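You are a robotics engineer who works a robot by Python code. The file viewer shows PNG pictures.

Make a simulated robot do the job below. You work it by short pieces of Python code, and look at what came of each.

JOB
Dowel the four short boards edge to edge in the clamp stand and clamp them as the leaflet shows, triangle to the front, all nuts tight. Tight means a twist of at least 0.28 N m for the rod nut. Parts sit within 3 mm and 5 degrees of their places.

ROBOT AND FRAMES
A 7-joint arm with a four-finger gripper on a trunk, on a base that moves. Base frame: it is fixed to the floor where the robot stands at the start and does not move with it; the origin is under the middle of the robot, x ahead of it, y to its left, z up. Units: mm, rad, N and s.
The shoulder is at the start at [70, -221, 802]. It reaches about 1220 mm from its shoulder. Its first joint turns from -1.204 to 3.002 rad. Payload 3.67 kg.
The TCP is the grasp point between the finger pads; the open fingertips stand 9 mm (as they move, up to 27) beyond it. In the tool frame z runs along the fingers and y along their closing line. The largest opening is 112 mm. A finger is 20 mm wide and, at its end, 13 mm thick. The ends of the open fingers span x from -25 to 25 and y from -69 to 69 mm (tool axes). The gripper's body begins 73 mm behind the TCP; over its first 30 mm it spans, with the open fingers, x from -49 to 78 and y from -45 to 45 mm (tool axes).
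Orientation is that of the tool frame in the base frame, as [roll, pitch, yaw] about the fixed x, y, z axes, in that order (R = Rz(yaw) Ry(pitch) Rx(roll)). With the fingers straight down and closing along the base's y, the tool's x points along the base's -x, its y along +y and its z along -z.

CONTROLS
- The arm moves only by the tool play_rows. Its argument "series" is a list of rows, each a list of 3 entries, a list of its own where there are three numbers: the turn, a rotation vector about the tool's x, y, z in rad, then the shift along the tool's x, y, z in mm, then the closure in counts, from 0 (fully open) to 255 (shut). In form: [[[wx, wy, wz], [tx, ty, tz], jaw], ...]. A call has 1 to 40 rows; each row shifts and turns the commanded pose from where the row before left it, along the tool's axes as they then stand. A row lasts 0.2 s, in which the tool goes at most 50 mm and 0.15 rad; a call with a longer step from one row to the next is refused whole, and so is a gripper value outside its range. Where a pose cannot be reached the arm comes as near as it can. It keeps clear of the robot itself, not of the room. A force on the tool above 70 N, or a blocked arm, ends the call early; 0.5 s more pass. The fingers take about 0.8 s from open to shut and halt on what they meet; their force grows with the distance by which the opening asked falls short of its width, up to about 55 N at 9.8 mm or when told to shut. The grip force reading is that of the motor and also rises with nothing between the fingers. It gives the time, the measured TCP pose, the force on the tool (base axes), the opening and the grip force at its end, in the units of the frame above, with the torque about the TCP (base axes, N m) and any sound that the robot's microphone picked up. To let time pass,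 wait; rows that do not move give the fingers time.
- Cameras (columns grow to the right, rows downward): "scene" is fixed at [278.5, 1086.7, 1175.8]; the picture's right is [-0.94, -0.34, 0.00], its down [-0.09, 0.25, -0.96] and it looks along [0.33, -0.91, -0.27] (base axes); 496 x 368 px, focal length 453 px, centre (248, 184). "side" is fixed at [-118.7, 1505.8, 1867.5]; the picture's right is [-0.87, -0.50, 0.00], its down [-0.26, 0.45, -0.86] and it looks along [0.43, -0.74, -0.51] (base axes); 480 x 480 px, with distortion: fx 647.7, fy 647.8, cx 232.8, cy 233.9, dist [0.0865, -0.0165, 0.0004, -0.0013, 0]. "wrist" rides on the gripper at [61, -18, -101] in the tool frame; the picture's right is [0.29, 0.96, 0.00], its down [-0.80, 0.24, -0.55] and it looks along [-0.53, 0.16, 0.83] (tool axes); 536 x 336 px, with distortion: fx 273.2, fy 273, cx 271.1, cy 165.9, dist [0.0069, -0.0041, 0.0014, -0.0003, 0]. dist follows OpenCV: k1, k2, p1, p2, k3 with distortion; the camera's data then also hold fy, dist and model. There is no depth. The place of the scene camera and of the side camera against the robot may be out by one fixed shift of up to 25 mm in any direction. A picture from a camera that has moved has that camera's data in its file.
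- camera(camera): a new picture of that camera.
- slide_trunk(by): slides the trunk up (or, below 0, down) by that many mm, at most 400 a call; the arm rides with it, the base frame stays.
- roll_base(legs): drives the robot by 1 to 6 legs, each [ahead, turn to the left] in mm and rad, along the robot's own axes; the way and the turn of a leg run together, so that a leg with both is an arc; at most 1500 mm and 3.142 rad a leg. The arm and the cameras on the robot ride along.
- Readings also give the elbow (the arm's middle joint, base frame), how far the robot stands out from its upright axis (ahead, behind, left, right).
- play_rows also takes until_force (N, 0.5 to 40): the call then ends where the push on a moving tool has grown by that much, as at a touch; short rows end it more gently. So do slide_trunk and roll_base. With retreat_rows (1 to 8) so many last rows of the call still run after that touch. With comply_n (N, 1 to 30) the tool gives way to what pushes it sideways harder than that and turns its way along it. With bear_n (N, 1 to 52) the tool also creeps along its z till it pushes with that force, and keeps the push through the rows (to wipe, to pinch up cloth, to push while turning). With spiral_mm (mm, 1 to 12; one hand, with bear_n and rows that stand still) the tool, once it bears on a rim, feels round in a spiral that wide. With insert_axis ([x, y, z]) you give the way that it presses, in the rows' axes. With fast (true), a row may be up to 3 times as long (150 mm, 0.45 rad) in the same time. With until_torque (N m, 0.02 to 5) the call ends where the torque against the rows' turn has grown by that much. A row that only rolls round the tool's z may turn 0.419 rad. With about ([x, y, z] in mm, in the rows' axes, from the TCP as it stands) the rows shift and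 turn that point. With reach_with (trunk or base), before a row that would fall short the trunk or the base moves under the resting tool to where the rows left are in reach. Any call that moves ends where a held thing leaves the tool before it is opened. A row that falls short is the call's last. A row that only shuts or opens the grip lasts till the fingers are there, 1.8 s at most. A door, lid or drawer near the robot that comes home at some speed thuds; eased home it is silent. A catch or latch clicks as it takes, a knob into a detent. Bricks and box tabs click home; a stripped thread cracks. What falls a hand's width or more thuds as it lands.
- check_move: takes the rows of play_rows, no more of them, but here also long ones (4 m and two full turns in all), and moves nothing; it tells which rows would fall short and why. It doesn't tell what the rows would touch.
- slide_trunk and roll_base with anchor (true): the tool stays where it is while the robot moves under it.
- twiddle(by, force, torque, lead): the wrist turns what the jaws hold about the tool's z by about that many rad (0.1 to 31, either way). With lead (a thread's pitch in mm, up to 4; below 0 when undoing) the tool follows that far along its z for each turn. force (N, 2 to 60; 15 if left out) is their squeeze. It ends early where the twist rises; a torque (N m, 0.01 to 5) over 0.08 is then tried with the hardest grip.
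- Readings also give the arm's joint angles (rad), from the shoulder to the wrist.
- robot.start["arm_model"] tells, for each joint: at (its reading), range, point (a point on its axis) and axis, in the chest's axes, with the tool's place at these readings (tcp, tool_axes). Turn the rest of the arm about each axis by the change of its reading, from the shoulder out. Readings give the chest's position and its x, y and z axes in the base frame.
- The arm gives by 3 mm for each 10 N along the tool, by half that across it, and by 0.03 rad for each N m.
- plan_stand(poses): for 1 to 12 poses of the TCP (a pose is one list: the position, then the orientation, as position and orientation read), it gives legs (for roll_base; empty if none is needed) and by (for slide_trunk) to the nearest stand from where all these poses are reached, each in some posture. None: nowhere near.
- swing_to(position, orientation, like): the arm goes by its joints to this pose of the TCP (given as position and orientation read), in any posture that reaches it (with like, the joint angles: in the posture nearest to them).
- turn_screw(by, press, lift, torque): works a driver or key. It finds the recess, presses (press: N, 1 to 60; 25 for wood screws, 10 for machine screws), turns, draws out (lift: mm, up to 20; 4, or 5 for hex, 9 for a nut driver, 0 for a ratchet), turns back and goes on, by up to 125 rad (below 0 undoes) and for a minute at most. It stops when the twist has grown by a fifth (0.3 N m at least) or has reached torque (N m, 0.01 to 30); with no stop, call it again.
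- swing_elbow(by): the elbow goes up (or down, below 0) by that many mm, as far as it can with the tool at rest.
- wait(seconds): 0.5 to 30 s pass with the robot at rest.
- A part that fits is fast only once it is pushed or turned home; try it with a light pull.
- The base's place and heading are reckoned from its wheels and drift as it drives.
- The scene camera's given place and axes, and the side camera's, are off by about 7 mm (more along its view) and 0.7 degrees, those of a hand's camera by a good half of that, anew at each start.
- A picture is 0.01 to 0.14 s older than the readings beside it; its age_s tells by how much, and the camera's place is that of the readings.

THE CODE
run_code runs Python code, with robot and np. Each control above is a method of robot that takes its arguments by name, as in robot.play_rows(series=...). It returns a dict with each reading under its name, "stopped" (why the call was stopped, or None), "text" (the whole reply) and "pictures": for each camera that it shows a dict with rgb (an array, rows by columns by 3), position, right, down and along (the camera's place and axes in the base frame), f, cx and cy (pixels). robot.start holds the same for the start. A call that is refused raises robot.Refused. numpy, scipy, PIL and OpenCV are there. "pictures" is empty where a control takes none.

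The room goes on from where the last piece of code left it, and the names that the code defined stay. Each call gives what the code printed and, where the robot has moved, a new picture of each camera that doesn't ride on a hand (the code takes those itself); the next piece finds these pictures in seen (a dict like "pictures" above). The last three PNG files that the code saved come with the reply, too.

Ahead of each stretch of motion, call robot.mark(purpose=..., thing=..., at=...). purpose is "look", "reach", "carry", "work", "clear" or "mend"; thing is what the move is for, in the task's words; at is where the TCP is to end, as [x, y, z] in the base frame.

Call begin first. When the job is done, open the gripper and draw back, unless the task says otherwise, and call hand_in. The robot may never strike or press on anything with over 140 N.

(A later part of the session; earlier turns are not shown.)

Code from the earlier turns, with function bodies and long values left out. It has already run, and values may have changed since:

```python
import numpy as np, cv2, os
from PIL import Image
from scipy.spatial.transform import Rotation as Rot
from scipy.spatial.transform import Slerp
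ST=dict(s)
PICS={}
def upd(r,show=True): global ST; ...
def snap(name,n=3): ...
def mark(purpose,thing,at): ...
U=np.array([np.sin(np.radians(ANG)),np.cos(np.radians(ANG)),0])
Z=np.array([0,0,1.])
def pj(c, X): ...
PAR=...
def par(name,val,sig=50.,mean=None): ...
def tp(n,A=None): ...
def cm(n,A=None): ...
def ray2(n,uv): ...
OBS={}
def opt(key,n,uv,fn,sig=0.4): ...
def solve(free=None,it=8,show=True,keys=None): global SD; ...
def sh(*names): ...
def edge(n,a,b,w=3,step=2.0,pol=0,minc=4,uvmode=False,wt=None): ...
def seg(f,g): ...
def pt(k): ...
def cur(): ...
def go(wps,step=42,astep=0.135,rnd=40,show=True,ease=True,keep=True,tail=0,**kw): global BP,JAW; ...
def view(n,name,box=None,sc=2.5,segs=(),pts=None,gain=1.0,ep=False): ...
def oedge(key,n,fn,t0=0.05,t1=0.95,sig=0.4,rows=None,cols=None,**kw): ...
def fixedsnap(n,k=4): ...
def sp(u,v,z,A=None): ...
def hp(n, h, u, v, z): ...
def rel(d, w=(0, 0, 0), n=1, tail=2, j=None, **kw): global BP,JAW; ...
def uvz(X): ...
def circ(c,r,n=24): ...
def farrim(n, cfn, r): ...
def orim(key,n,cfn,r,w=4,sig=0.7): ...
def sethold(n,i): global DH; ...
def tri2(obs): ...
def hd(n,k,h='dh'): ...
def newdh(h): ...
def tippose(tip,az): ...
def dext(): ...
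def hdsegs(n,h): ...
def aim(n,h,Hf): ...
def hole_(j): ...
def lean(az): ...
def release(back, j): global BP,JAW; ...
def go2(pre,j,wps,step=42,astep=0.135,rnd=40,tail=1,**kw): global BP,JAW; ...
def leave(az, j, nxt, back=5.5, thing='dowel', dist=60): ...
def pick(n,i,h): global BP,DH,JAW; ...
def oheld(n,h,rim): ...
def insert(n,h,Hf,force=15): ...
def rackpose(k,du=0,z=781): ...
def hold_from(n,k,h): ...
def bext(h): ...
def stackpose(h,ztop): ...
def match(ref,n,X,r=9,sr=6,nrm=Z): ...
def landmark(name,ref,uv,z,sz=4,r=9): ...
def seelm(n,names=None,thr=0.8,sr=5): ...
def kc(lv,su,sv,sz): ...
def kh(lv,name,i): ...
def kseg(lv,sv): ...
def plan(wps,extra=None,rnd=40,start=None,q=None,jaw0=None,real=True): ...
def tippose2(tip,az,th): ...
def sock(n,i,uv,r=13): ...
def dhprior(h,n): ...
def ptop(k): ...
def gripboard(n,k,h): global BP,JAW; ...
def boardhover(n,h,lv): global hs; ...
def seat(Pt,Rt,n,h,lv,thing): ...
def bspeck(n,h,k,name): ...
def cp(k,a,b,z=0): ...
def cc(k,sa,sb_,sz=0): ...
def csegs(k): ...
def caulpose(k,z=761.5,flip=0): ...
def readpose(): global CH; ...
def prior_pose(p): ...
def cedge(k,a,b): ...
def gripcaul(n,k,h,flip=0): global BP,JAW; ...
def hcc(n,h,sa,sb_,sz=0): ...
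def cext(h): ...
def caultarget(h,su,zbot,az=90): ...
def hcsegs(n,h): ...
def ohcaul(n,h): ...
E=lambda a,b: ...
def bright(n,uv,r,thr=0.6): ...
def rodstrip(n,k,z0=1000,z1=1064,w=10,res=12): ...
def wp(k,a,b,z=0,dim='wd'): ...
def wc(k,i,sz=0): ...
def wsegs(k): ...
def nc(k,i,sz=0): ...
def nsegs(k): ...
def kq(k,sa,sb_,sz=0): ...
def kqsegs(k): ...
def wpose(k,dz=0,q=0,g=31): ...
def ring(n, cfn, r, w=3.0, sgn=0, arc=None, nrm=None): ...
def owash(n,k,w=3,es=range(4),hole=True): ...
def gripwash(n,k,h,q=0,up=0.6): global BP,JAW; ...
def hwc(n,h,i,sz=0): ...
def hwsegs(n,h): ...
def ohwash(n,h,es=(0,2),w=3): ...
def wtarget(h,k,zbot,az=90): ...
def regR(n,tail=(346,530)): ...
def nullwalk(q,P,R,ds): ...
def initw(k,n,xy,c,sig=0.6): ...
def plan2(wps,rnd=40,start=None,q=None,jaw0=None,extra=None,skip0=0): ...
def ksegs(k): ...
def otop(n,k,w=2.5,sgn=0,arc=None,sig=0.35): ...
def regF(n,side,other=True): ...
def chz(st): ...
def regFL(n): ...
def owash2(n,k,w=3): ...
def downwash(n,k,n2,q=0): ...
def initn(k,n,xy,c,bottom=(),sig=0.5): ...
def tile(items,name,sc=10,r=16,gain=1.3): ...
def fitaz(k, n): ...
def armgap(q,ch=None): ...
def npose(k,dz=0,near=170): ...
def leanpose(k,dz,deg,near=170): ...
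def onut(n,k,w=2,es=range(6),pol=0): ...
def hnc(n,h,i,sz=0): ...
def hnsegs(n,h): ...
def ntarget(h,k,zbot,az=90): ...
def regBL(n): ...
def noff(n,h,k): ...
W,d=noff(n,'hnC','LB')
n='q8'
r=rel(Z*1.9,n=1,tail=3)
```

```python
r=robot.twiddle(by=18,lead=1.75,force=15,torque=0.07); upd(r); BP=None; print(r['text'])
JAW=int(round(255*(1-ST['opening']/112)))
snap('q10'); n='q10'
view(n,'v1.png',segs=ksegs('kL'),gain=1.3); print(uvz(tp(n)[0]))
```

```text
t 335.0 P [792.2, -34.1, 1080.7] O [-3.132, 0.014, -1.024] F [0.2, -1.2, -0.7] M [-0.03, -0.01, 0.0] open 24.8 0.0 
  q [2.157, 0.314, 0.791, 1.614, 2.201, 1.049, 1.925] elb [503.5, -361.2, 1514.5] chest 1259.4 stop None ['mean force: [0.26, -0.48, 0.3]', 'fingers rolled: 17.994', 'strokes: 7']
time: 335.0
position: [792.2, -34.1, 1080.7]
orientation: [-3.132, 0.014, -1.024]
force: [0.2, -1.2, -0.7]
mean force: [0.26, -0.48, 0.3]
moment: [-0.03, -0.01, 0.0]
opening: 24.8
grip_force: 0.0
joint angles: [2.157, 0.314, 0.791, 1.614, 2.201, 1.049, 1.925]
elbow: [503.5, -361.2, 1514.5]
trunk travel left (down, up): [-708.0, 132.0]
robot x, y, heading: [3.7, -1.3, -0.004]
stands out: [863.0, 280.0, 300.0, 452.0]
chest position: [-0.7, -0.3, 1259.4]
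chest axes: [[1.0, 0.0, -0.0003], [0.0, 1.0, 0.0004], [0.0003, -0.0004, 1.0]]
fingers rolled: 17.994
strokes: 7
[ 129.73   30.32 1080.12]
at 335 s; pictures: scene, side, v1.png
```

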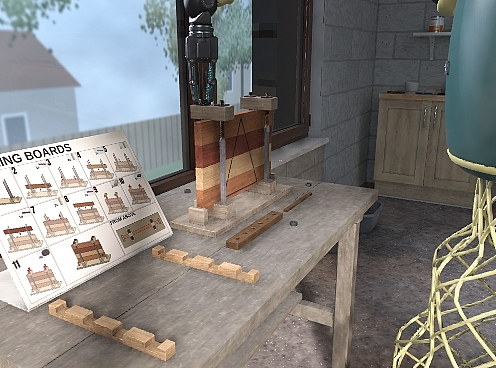

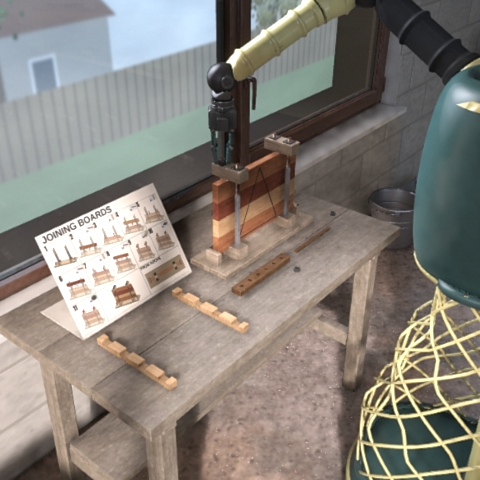

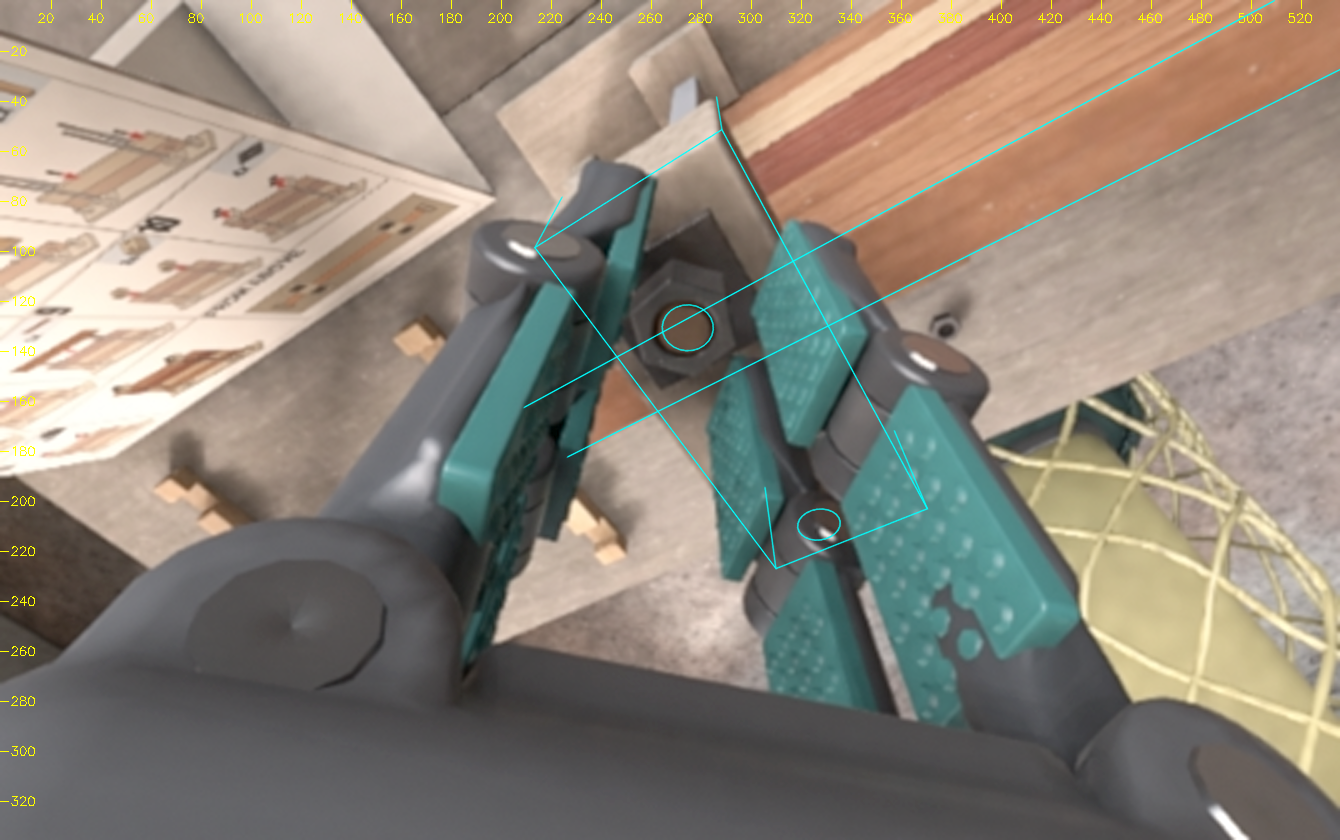

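```python
n='q10'
oedge(n+'e1',n,kseg(3,1),0.02,0.98,cols=(335,490),w=4); oedge(n+'e2',n,kseg(3,-1),0.02,0.98,cols=(362,530),w=4); otop(n,'LB',w=1.5,sgn=-1); solve(free=['p_q10']); sh('p_q10')
# nut on a rod: [top z, bearing]
def rn(k,a=0,b=0,z=0):
    def f(A):
        c=A['r'+k]; e=np.array([np.cos(c[1]*1e-3),np.sin(c[1]*1e-3),0]); T=A['t'+k]; aa,bb,zz=[x(A) if callable(x) else x for x in(a,b,z)]
        return np.array([T[0],T[1],c[0]+zz])+aa*e+bb*np.cross(e,Z)
    return f
def rnc(k,i,sz=0): a=np.radians(60*i); return rn(k,np.cos(a)*10.8,np.sin(a)*10.8,-sz*9.5)
def rnsegs(k): return [(rnc(k,i,s)(PAR),rnc(k,i+1,s)(PAR)) for i in range(6) for s in(0,1)]+[(rnc(k,i)(PAR),rnc(k,i,1)(PAR)) for i in range(6)]+circ(rn(k)(PAR),6.2)
def toolaz(R): return np.arctan2(R[1,0],R[0,0])
par('rLB',[1058.9,(toolaz(tp(n)[1])+np.pi/6)*1e3],[3,300])
u,r_,s_,m_=ring(n,rn('LB'),6.2,1.5,sgn=1); print(u,r_,s_,m_); opt('rLBq10',n,u,rn('LB'),0.4); solve(free=['rLB']); sh('rLB'); print(tp(n)[0][2]-PAR['rLB'][0])
view(n,'v1.png',box=(240,75,315,165),sc=10,gain=1.7,segs=rnsegs('LB')+circ(PAR['tLB'],5)); view(n,'v2.png',box=(240,75,315,165),sc=10,gain=1.7)
```

```text
LB [-1.66  0.65] 4.97 0.04 48
p_q10 [-0.03 -0.85  0.08 -0.14 -0.44  0.45] +- [0.24 0.24 0.51 1.27 1.21 1.14]
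[272.75 131.43] 6.355769155378027 0.07672339319752375 48
rLB [1058.57 -499.09] +- [  0.43 300.  ]
21.632041980242548
at 335 s; pictures: v1.png, v2.png
```

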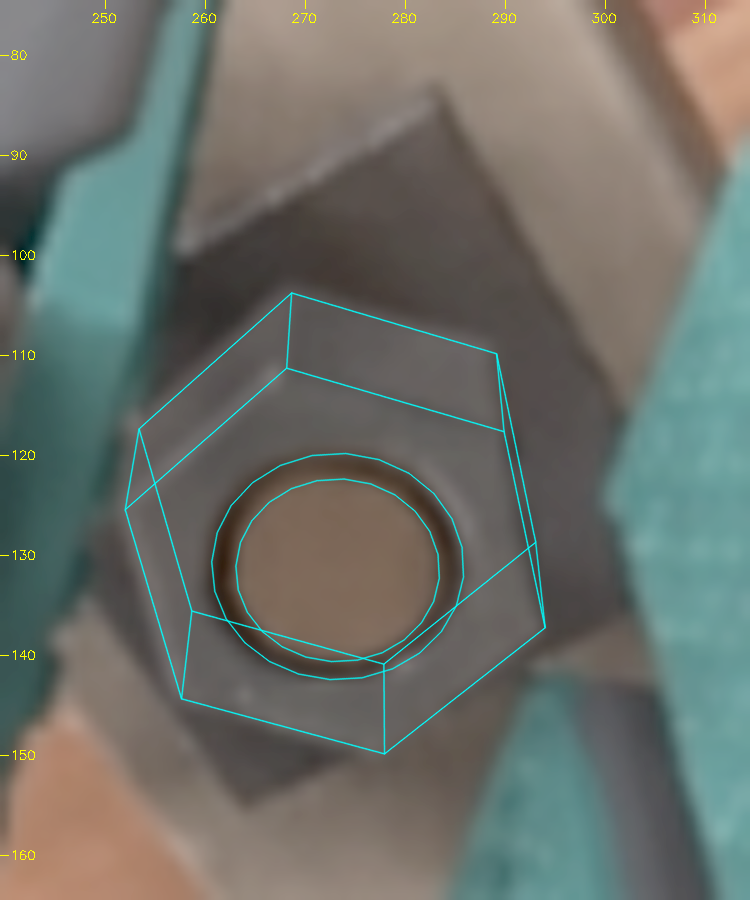

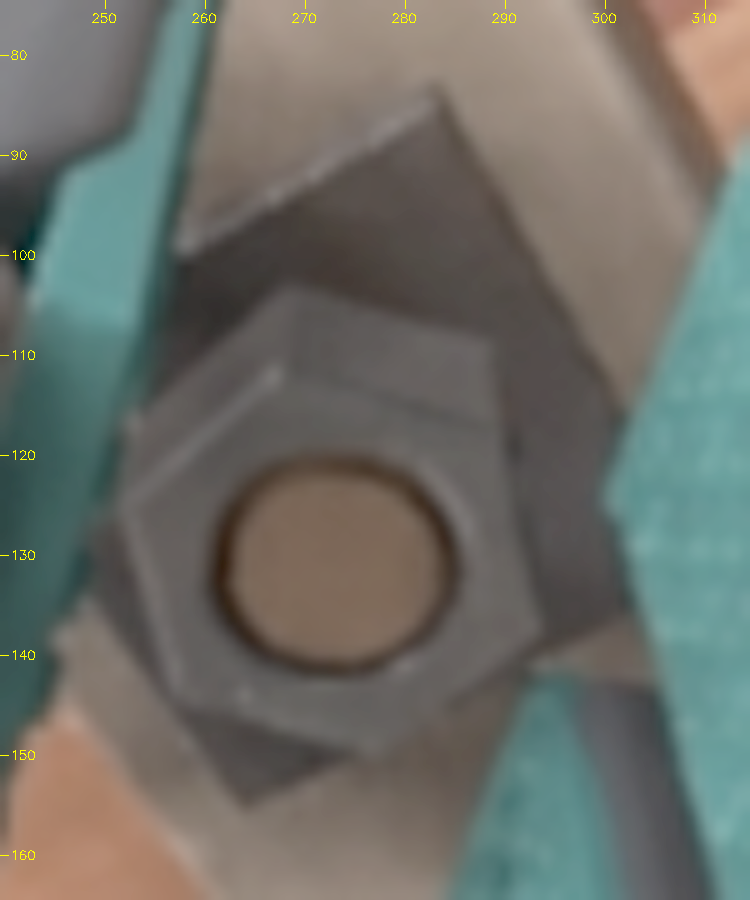

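```python
HEX=np.pi/3
def turnrows(a,j,lead=0,ease=True):
    n=int(np.ceil(abs(a)/0.415)); w=np.ones(n)
    return [[[0,0,round(a/n,5)],[0,0,round(lead*a/n/2/np.pi,4)],j] for _ in range(n)]
def back(a,j=230,dz=0,d=(0,0),opened=False):
    global JAW,BP
    rows=([] if opened else [[[0,0,0],[0,0,0],190]])+turnrows(-a,190); k=0 if opened else 1
    rows[k][1]=[float(d[0]),float(d[1]),float(dz)]
    rows+=[[[0,0,0],[0,0,0],190],[[0,0,0],[0,0,0],j]]
    r=robot.play_rows(series=rows); upd(r,False); JAW=j; BP=None
    print('back t',r['time'],'open',r['opening'],r['grip_force'],'F',r['force'],'M',r['moment'],'z',r['position'][2],'q7',r['joint angles'][6],r['stopped']); return r
def fwd(a,tq=0.08):
    global BP
    y0=ST['orientation'][2]
    r=robot.play_rows(series=turnrows(a,JAW,1.75),until_torque=tq); upd(r,False); BP=None
    t=(y0-r['orientation'][2]+0.2)%(2*np.pi)-0.2
    print('fwd t',r['time'],'turned',round(t,3),'open',r['opening'],'F',r['force'],'M',r['moment'],'z',r['position'][2],'q',r['joint angles'],r['stopped'],r.get('sound')); return r,t
print(robot.check_move(series=turnrows(-4*HEX,190)+turnrows(5*HEX,230,1.75))['text'])
mark('work','nut',ntarget('hnC','LB',1046.2)[0])
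back(4*HEX,opened=True); 
assert 15<ST['opening']<17.5
r,t=fwd(5*HEX)
snap('q11'); view('q11','v1.png',segs=ksegs('kL'),gain=1.3)
```

```text
every row is in reach
back t 338.2 open 16.3 24.5 F [3.1, 0.1, 0.5] M [0.03, -0.06, 0.02] z 1081.1 q7 -2.107 None
fwd t 341.3 turned 5.246 open 16.3 F [0.4, -1.7, 2.4] M [-0.01, -0.06, -0.02] z 1078.6 q [2.25, 0.202, 0.618, 1.611, 2.402, 0.941, 2.855] None None
at 341 s; pictures: scene, side, v1.png
```

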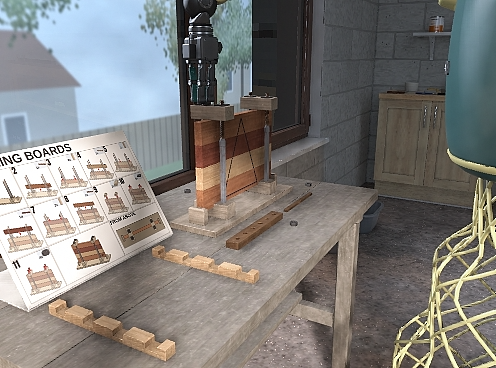

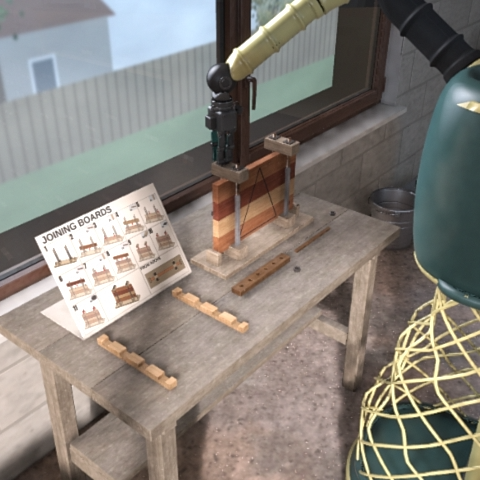

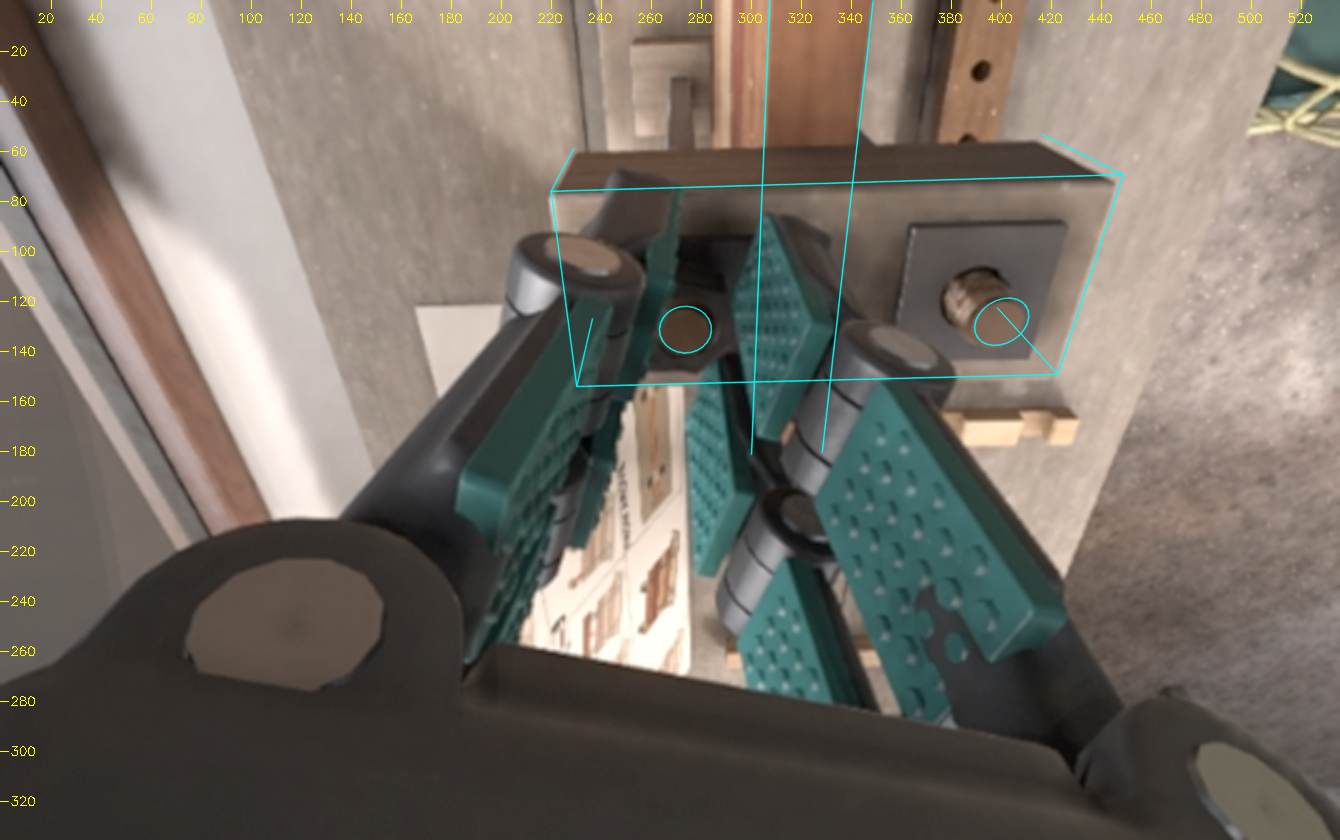

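```python
back(5*HEX,dz=-0.7)
assert 15<ST['opening']<17.5
r,t=fwd(5*HEX,0.06)
snap('q12'); fixedsnap('q12'); n='q12'; view(n,'v1.png',segs=ksegs('kL'),gain=1.3)
view('Sq12','v2.png',box=(180,85,250,135),sc=14,gain=1.4,segs=[])
```

```text
back t 345.5 open 16.3 23.2 F [0.5, 0.1, 0.0] M [-0.01, -0.05, 0.02] z 1079.4 q7 -2.108 None
fwd t 348.9 turned 2.743 open 16.3 F [1.1, -3.0, 1.1] M [-0.05, -0.02, -0.03] z 1078.5 q [2.018, 0.414, 1.009, 1.611, 2.002, 1.206, 0.569] stopped in row 8: the torque grew by the amount asked; the commanded pose is now the measured one None
at 349 s; pictures: scene, side, v1.png, v2.png
```

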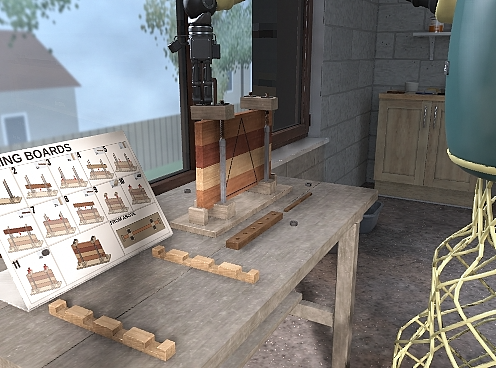

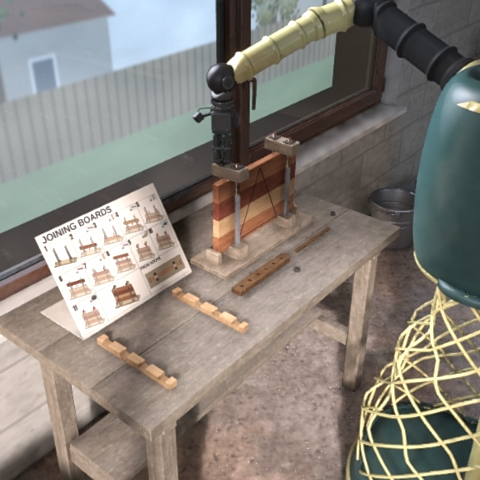

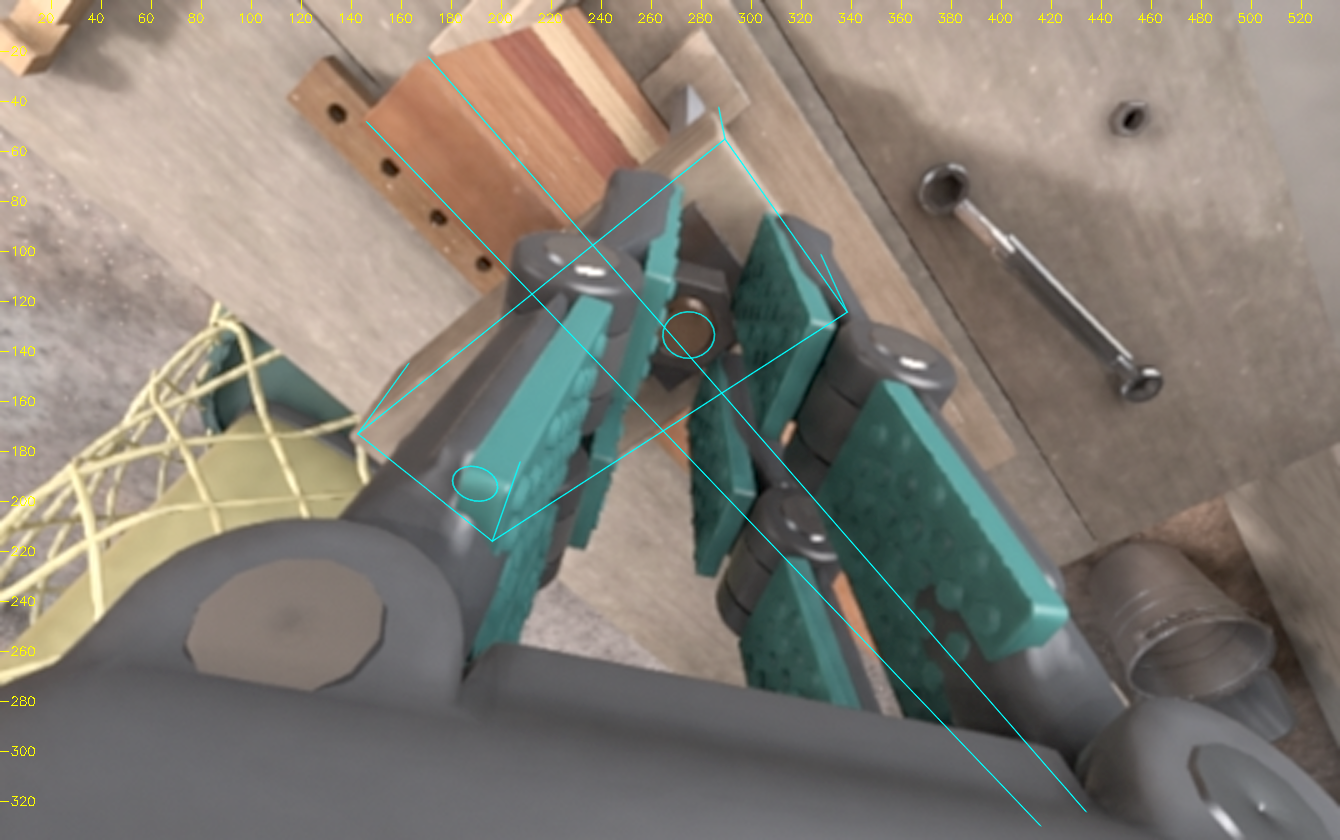

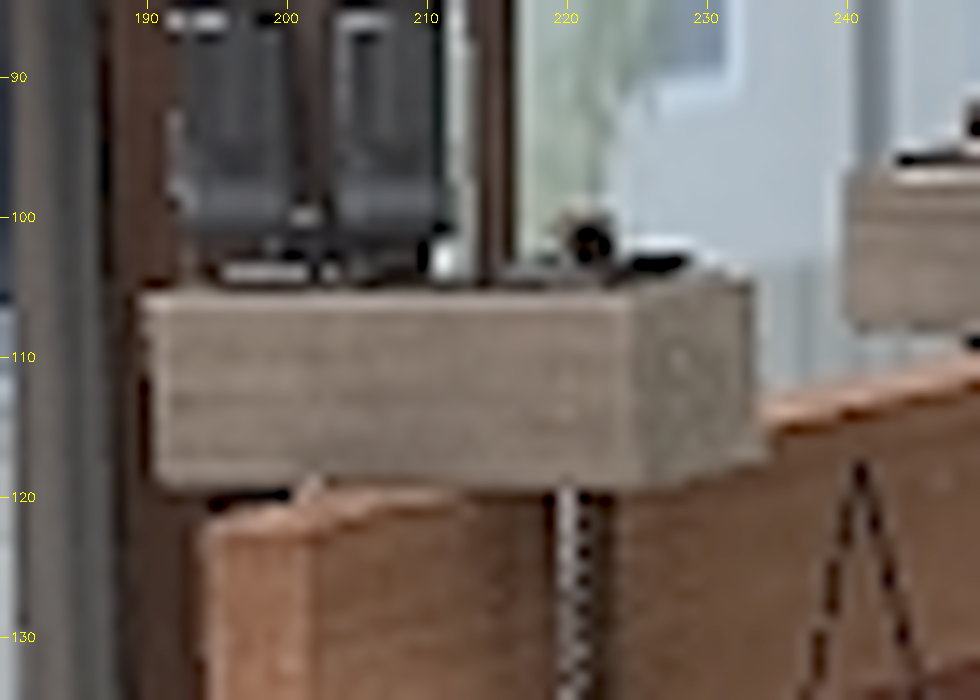

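```python
def caultilt(n,k='kL'):
    o=[]
    for s in(0,1):
        a,b=kq(k,1,1,s)(PAR),kq(k,-1,1,s)(PAR); e=edge(n,a+(b-a)*.05,a+(b-a)*.95,w=2.5,step=1)
        C,v=ray2(n,e); t=((a-C)@U)/(v@U); X=uvz(C+v*t[:,None]); p=np.polyfit(X[:,1],X[:,2],1); o.append((round(np.degrees(p[0]),2),round(p[1],2),len(e)))
    return [tuple(float(x) for x in a) for a in o]
for n in('Sm1','Sn1','Sp1','Sq1','Sq12'): print(n,caultilt(n),caultilt(n,'kR'))
a=PICS['Sq12']['rgb'][90:125,185:240]; b=PICS['Sq1']['rgb'][90:125,185:240]; c_=PICS['Sm1']['rgb'][90:125,185:240]
Image.fromarray(cv2.resize(np.vstack([c_,a]),None,fx=14,fy=14,interpolation=cv2.INTER_CUBIC)).save('v1.png')
n='q12'; otop(n,'LB',w=1.5,sgn=-1); oedge(n+'e1',n,kseg(3,1),0.002,0.98,rows=(26,85),w=4); oedge(n+'e2',n,kseg(3,-1),0.002,0.98,rows=(53,105),w=4); oedge(n+'e3',n,seg(kc(3,1,1,0),kc(3,1,-1,0)),0.1,0.9,w=4); solve(free=['p_q12']); print(uvz(tp(n)[0]))
par('rLB',[1056.5,(toolaz(tp(n)[1])+np.pi/6)*1e3],[3,300]); OBS.pop('rLBq10')
view(n,'v2.png',box=(240,75,315,165),sc=10,gain=1.7,segs=rnsegs('LB')+circ(PAR['tLB'],5))
```

```text
Sm1 [(-1.5, 1047.71, 24.0), (-1.8, 1006.44, 30.0)] [(-2.01, 1043.22, 21.0), (-0.62, 1008.23, 18.0)]
Sn1 [(2.27, 1045.04, 26.0), (-1.8, 1006.39, 30.0)] [(-2.31, 1047.17, 15.0), (-0.27, 1008.13, 18.0)]
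Sp1 [(1.65, 1046.17, 19.0), (-1.56, 1006.56, 30.0)] [(3.29, 1047.03, 22.0), (-0.51, 1008.17, 18.0)]
Sq1 [(-3.48, 1042.32, 11.0), (-0.81, 1007.61, 22.0)] [(3.13, 1047.29, 22.0), (-0.48, 1008.23, 18.0)]
Sq12 [(-3.01, 1044.16, 29.0), (-7.67, 1005.36, 23.0)] [(2.67, 1046.92, 22.0), (-0.38, 1008.0, 19.0)]
LB [-1.24 -1.05] 4.78 0.15 30
  res tLBq12 [-1.9  2.1]
  res q12e1 (np.float64(0.38), np.float64(1.32))
[ 129.58   31.14 1077.16]
at 349 s; pictures: v1.png, v2.png
```

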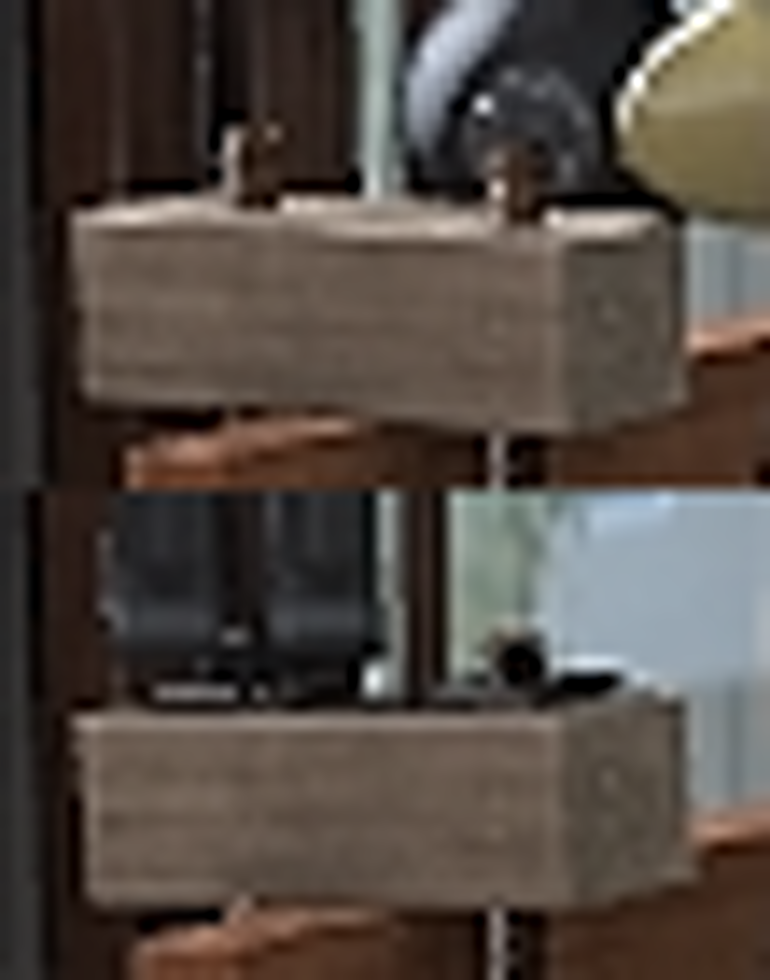

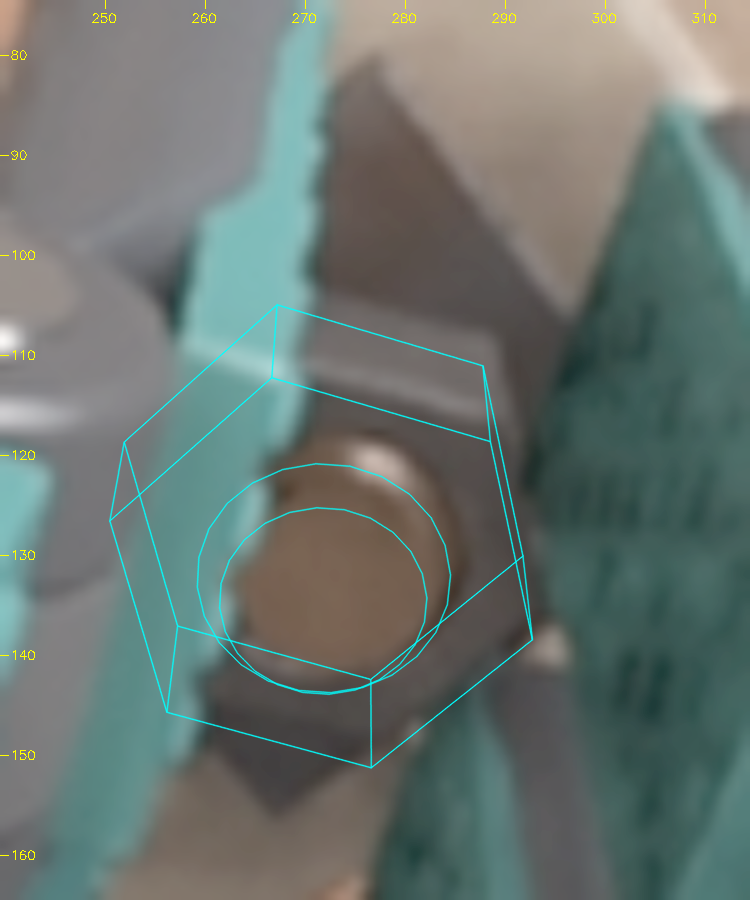

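```python
def strip(ns,name,box=(185,95,280,125),sc=12):
    x0,y0,x1,y1=box; ims=[]
    for n in ns:
        im=cv2.resize(PICS[n]['rgb'][y0:y1,x0:x1],None,fx=sc,fy=sc,interpolation=cv2.INTER_CUBIC); im=(255*(im/255.)**0.75).astype(np.uint8)
        for k in('kL','kR'):
            for s in(0,1):
                q=(pj(cm(n),np.array([kq(k,1,1,s)(PAR),kq(k,-1,1,s)(PAR)]))-[x0,y0]+.5)*sc-.5
                for t in np.linspace(0,1,9): cv2.circle(im,tuple(int(v) for v in q[0]+(q[1]-q[0])*t),1,(0,255,255),-1)
        cv2.putText(im,n,(5,18),0,0.6,(255,255,0),2); ims.append(im)
    Image.fromarray(np.vstack(ims)).save(name)
strip(['Sp1','Sq1','Sq12'],'v1.png',box=(185,92,280,124),sc=11)
```

```text
at 349 s; pictures: v1.png
```

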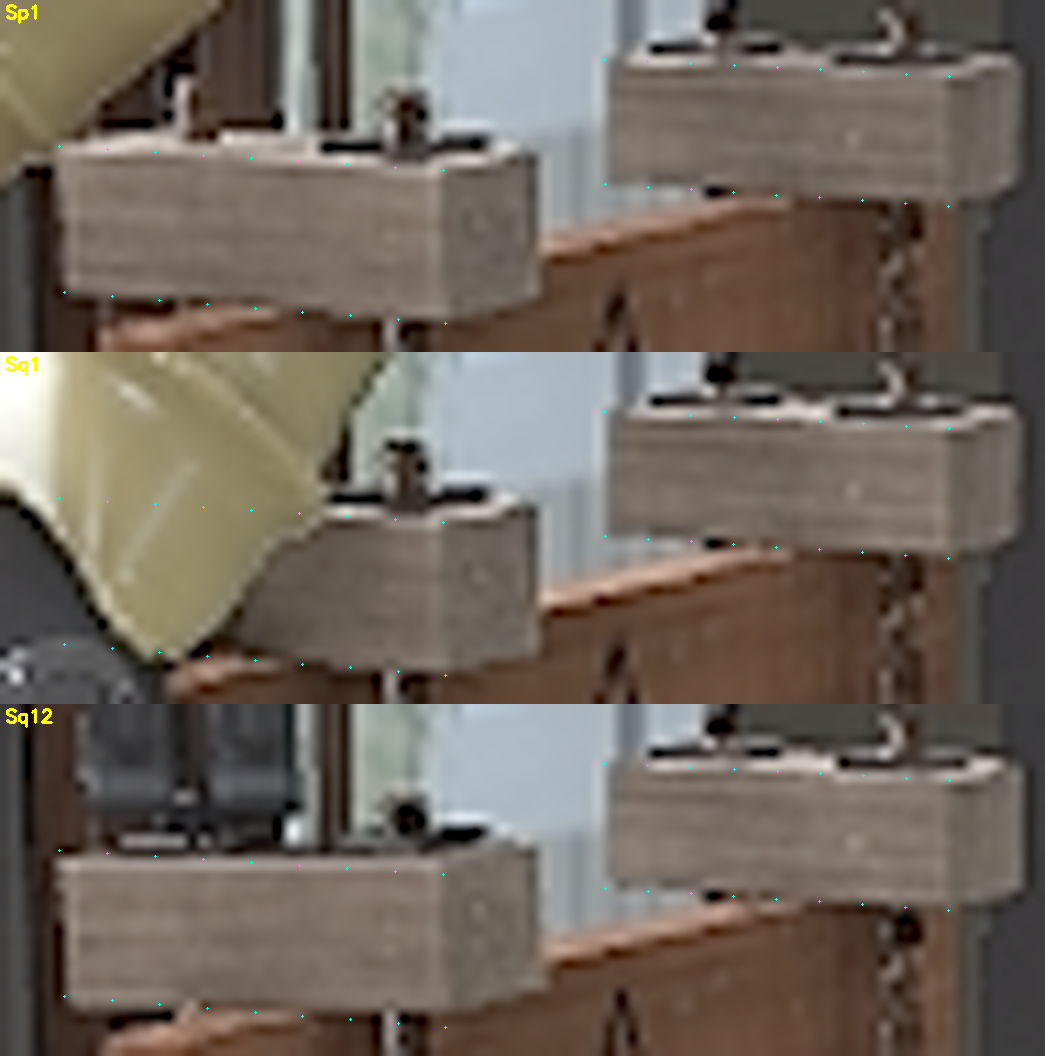

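```python
mark('mend','nut',cur()[0])
r=robot.play_rows(series=turnrows(-2*HEX,JAW,1.75)+[[[0,0,0],[0,0,0],JAW]]); upd(r); BP=None
snap('q13'); fixedsnap('q13')
strip(['Sp1','Sq13','Sq12'],'v1.png',box=(185,92,280,124),sc=11)
view('q13','v2.png',segs=ksegs('kL'),gain=1.3)
```

```text
t 350.4 P [790.3, -34.3, 1078.3] O [3.134, -0.009, 2.533] F [0.6, -2.4, -0.6] M [-0.06, 0.05, -0.01] open 16.3 22.0 
  q [1.881, 0.475, 1.213, 1.611, 1.852, 1.347, -1.478] elb [530.8, -428.4, 1394.1] chest 1258.3 stop None ["joints allow a turn about the tool's z of: [5.061, -1.571]"]
at 350 s; pictures: scene, side, v1.png, v2.png
```

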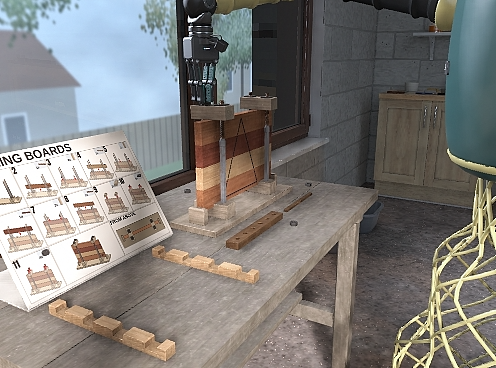

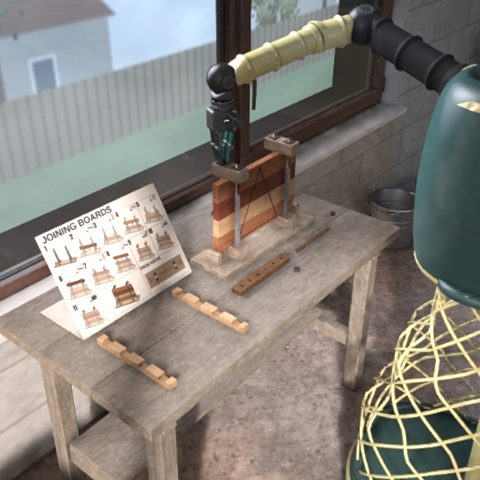

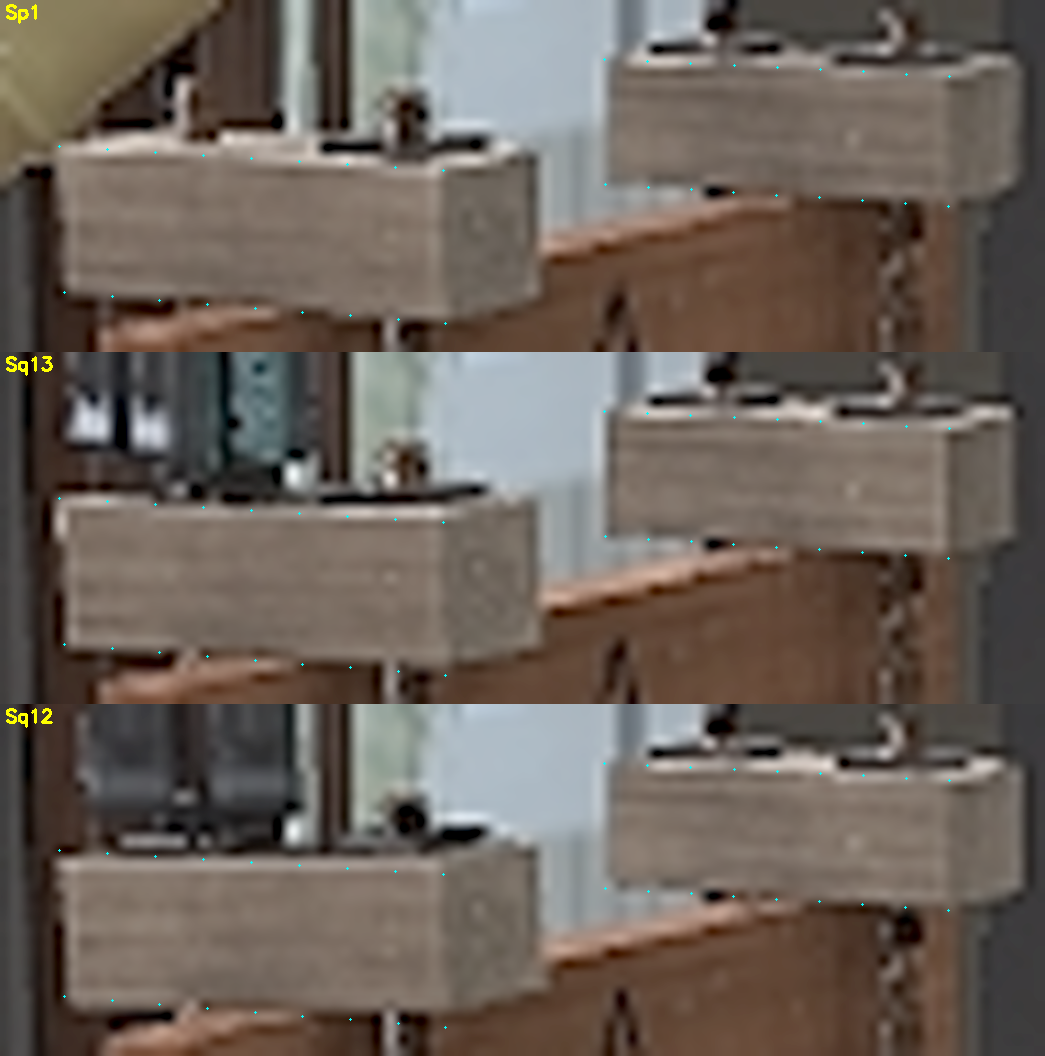

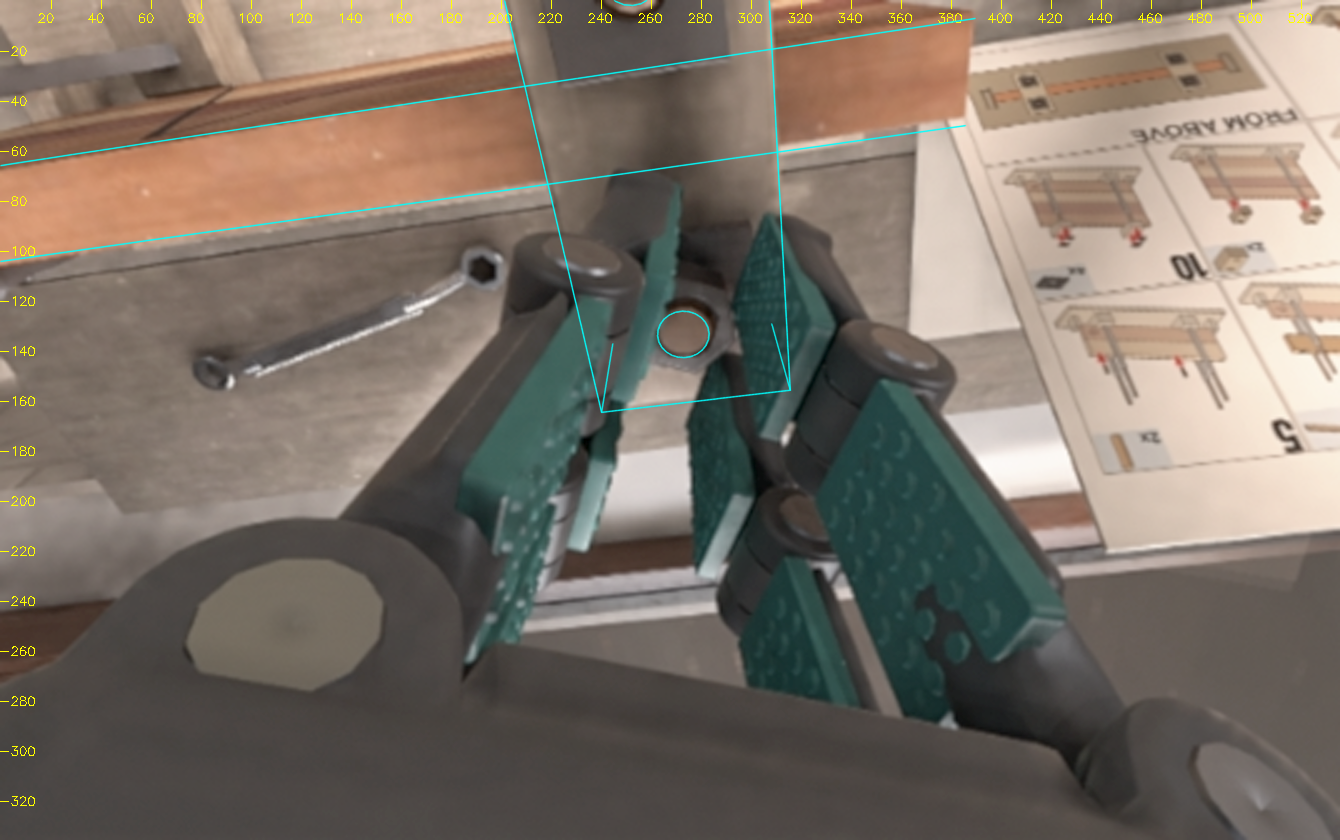

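```python
r=robot.play_rows(series=turnrows(-1.4,JAW,1.75)+[[[0,0,0],[0,0,0],JAW]]); upd(r); BP=None
snap('q14'); fixedsnap('q14')
strip(['Sp1','Sq14','Sq13'],'v1.png',box=(185,92,280,124),sc=11)
view('q14','v2.png',segs=ksegs('kL'),gain=1.3)
```

```text
t 351.7 P [790.2, -34.3, 1078.7] O [3.135, 0.008, -2.352] F [-1.1, -1.0, 0.3] M [-0.07, 0.02, -0.01] open 16.3 22.3 
  q [1.817, 0.494, 1.304, 1.613, 1.789, 1.407, -2.857] elb [532.5, -437.0, 1365.4] chest 1258.3 stop None ["joints allow a turn about the tool's z of: [6.283, -0.175]"]
at 352 s; pictures: scene, side, v1.png, v2.png
```

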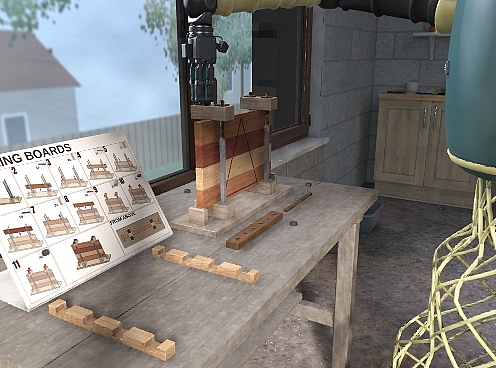

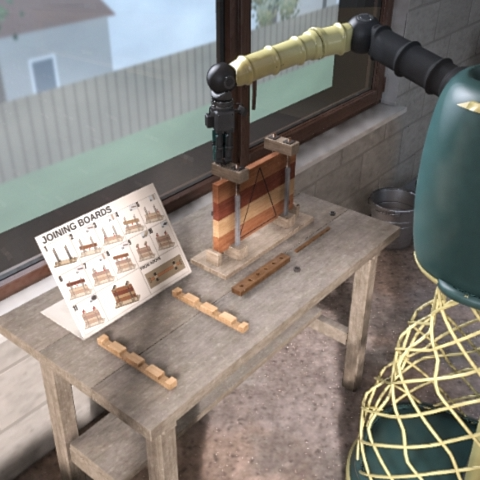

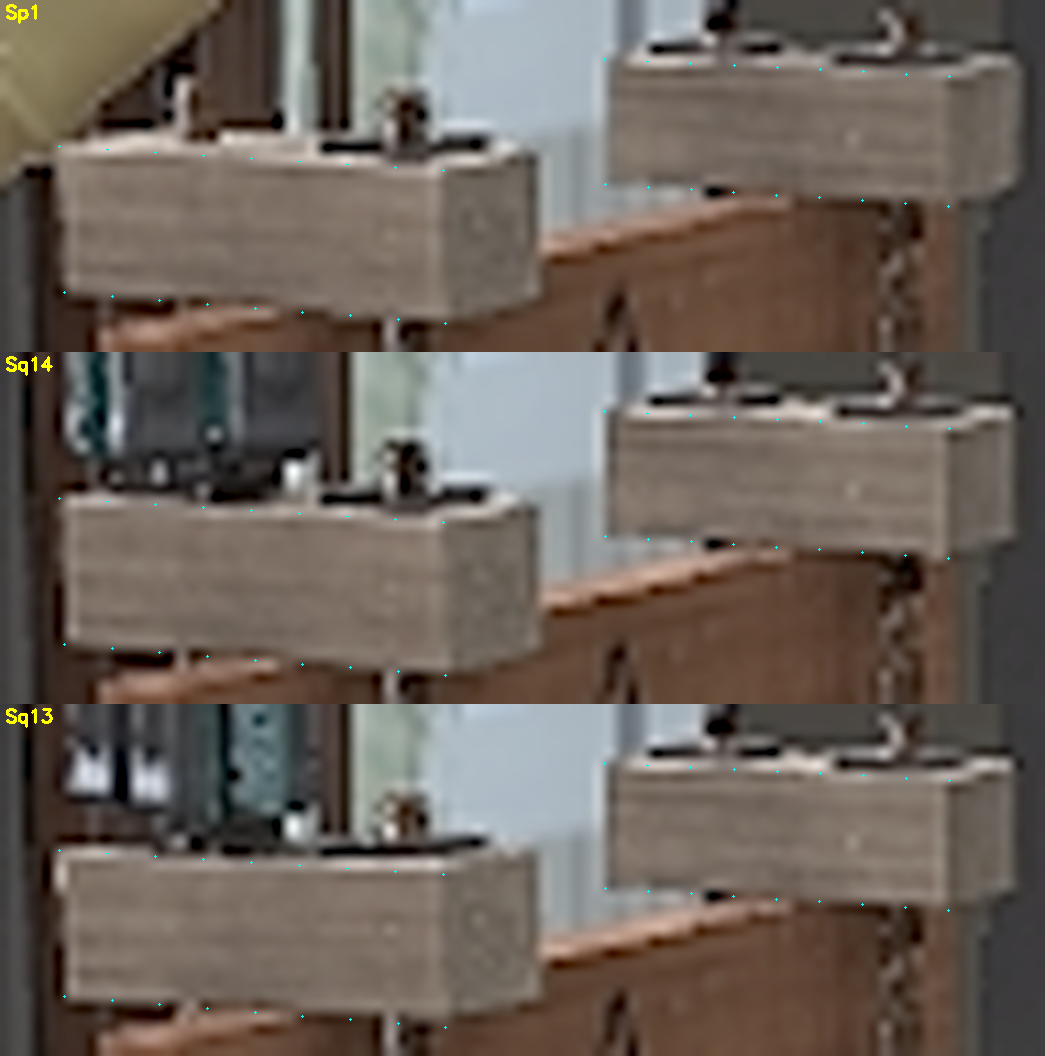

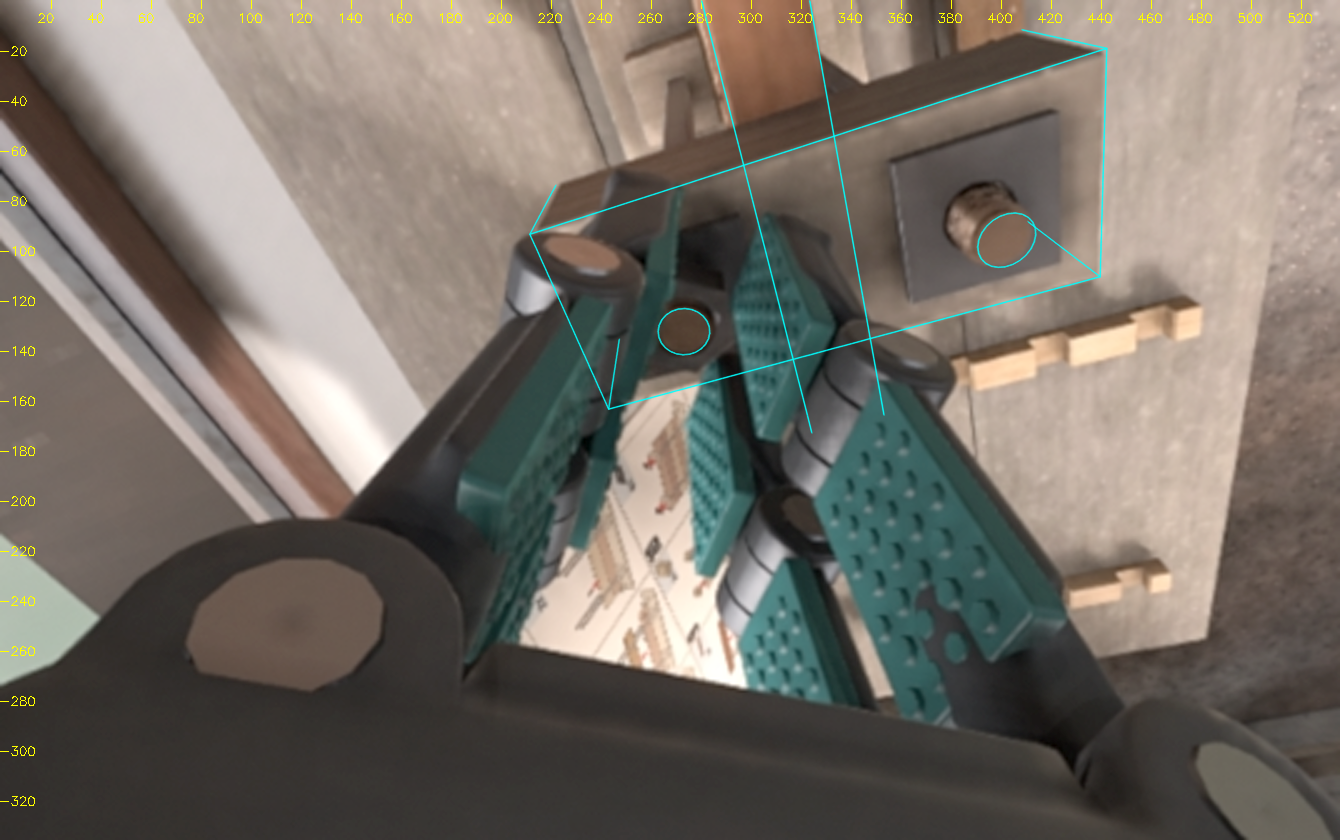

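```python
par('rLB',[1057.3,(toolaz(cur()[1])+np.pi/6)*1e3],[1,100])
CH=chz(ST); P0,R0=cur(); Pn,Rn=npose('NA',45,165)
Rm=Slerp([0,1],Rot.from_matrix([R0,Rn]))([.45]).as_matrix()[0]
wps=[(P0+Z*42,R0,184),(sp(105,-135,1105),Rm,184),(Pn+Z*120,Rn,184),(Pn,Rn,184)]
plan2(wps,rnd=70,jaw0=184,skip0=2)
mark('clear','nut',P0+Z*42)
r=robot.play_rows(series=release(0,184)); upd(r,False); JAW=184; BP=(P0,R0)
snap('q15')
mark('reach','nut',npose('NA',0,165)[0])
go(wps,rnd=70,tail=1); CH=chz(ST)
snap('r1'); n='r1'; onut(n,'NA'); 
for k in [k for k in OBS if k.startswith('NAk2')]: OBS.pop(k)
solve(free=['NA','p_r1']); onut(n,'NA'); solve(free=['NA','p_r1']); sh('NA','p_r1')
view(n,'v1.png',box=(240,60,310,130),sc=12,gain=1.4,segs=nsegs('NA'),ep=True)
view('q15','v2.png',box=(215,10,450,180),sc=5,gain=1.5,segs=rnsegs('LB'))
```

```text
clear {'holder': (39.0, 32), 'caulL': (36.6, 8), 'LB': (32.6, 2), 'LF': (28.6, 6)} of 33
arm (135, 'caulR') margins [1.04 0.9  1.24 0.31 1.04 0.56 0.14] end [ 1.61  0.59  0.98  2.12  1.27  1.08 -1.18] elbow [ 521. -483. 1254.]
every row is in reach
t 355.7 P [540.4, -62.8, 798.1] O [3.141, -0.006, 2.785] F [0.2, -0.6, 0.3] M [0.0, -0.01, -0.02] open 31.4 0.1 
  q [1.618, 0.588, 0.995, 2.133, 1.297, 1.089, -1.187] elb [520.8, -483.9, 1250.1] chest 1249.3 stop None ["joints allow a turn about the tool's z of: [4.363, -1.92]"]
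  err [-1.35  1.76  2.44] [1.68 5.33 1.82] rows 16
hole [ 0.64 -1.29] 6.23 0.07 48
  res NAr1h [-0.4  1.1]
  res NAr1e4 (np.float64(0.86), np.float64(0.81))
hole [0.16 0.11] 6.24 0.07 48
  res NAr1e4 (np.float64(0.86), np.float64(0.81))
  res NAr1e4 (np.float64(0.89), np.float64(0.69))
NA [541.23 -64.1  165.9 ] +- [ 0.64  0.62 43.95]
p_r1 [0.01 0.01 0.39 0.11 0.01 0.  ] +- [0.6  0.6  0.56 1.3  1.3  1.3 ]
at 356 s; pictures: scene, side, v1.png, v2.png
```

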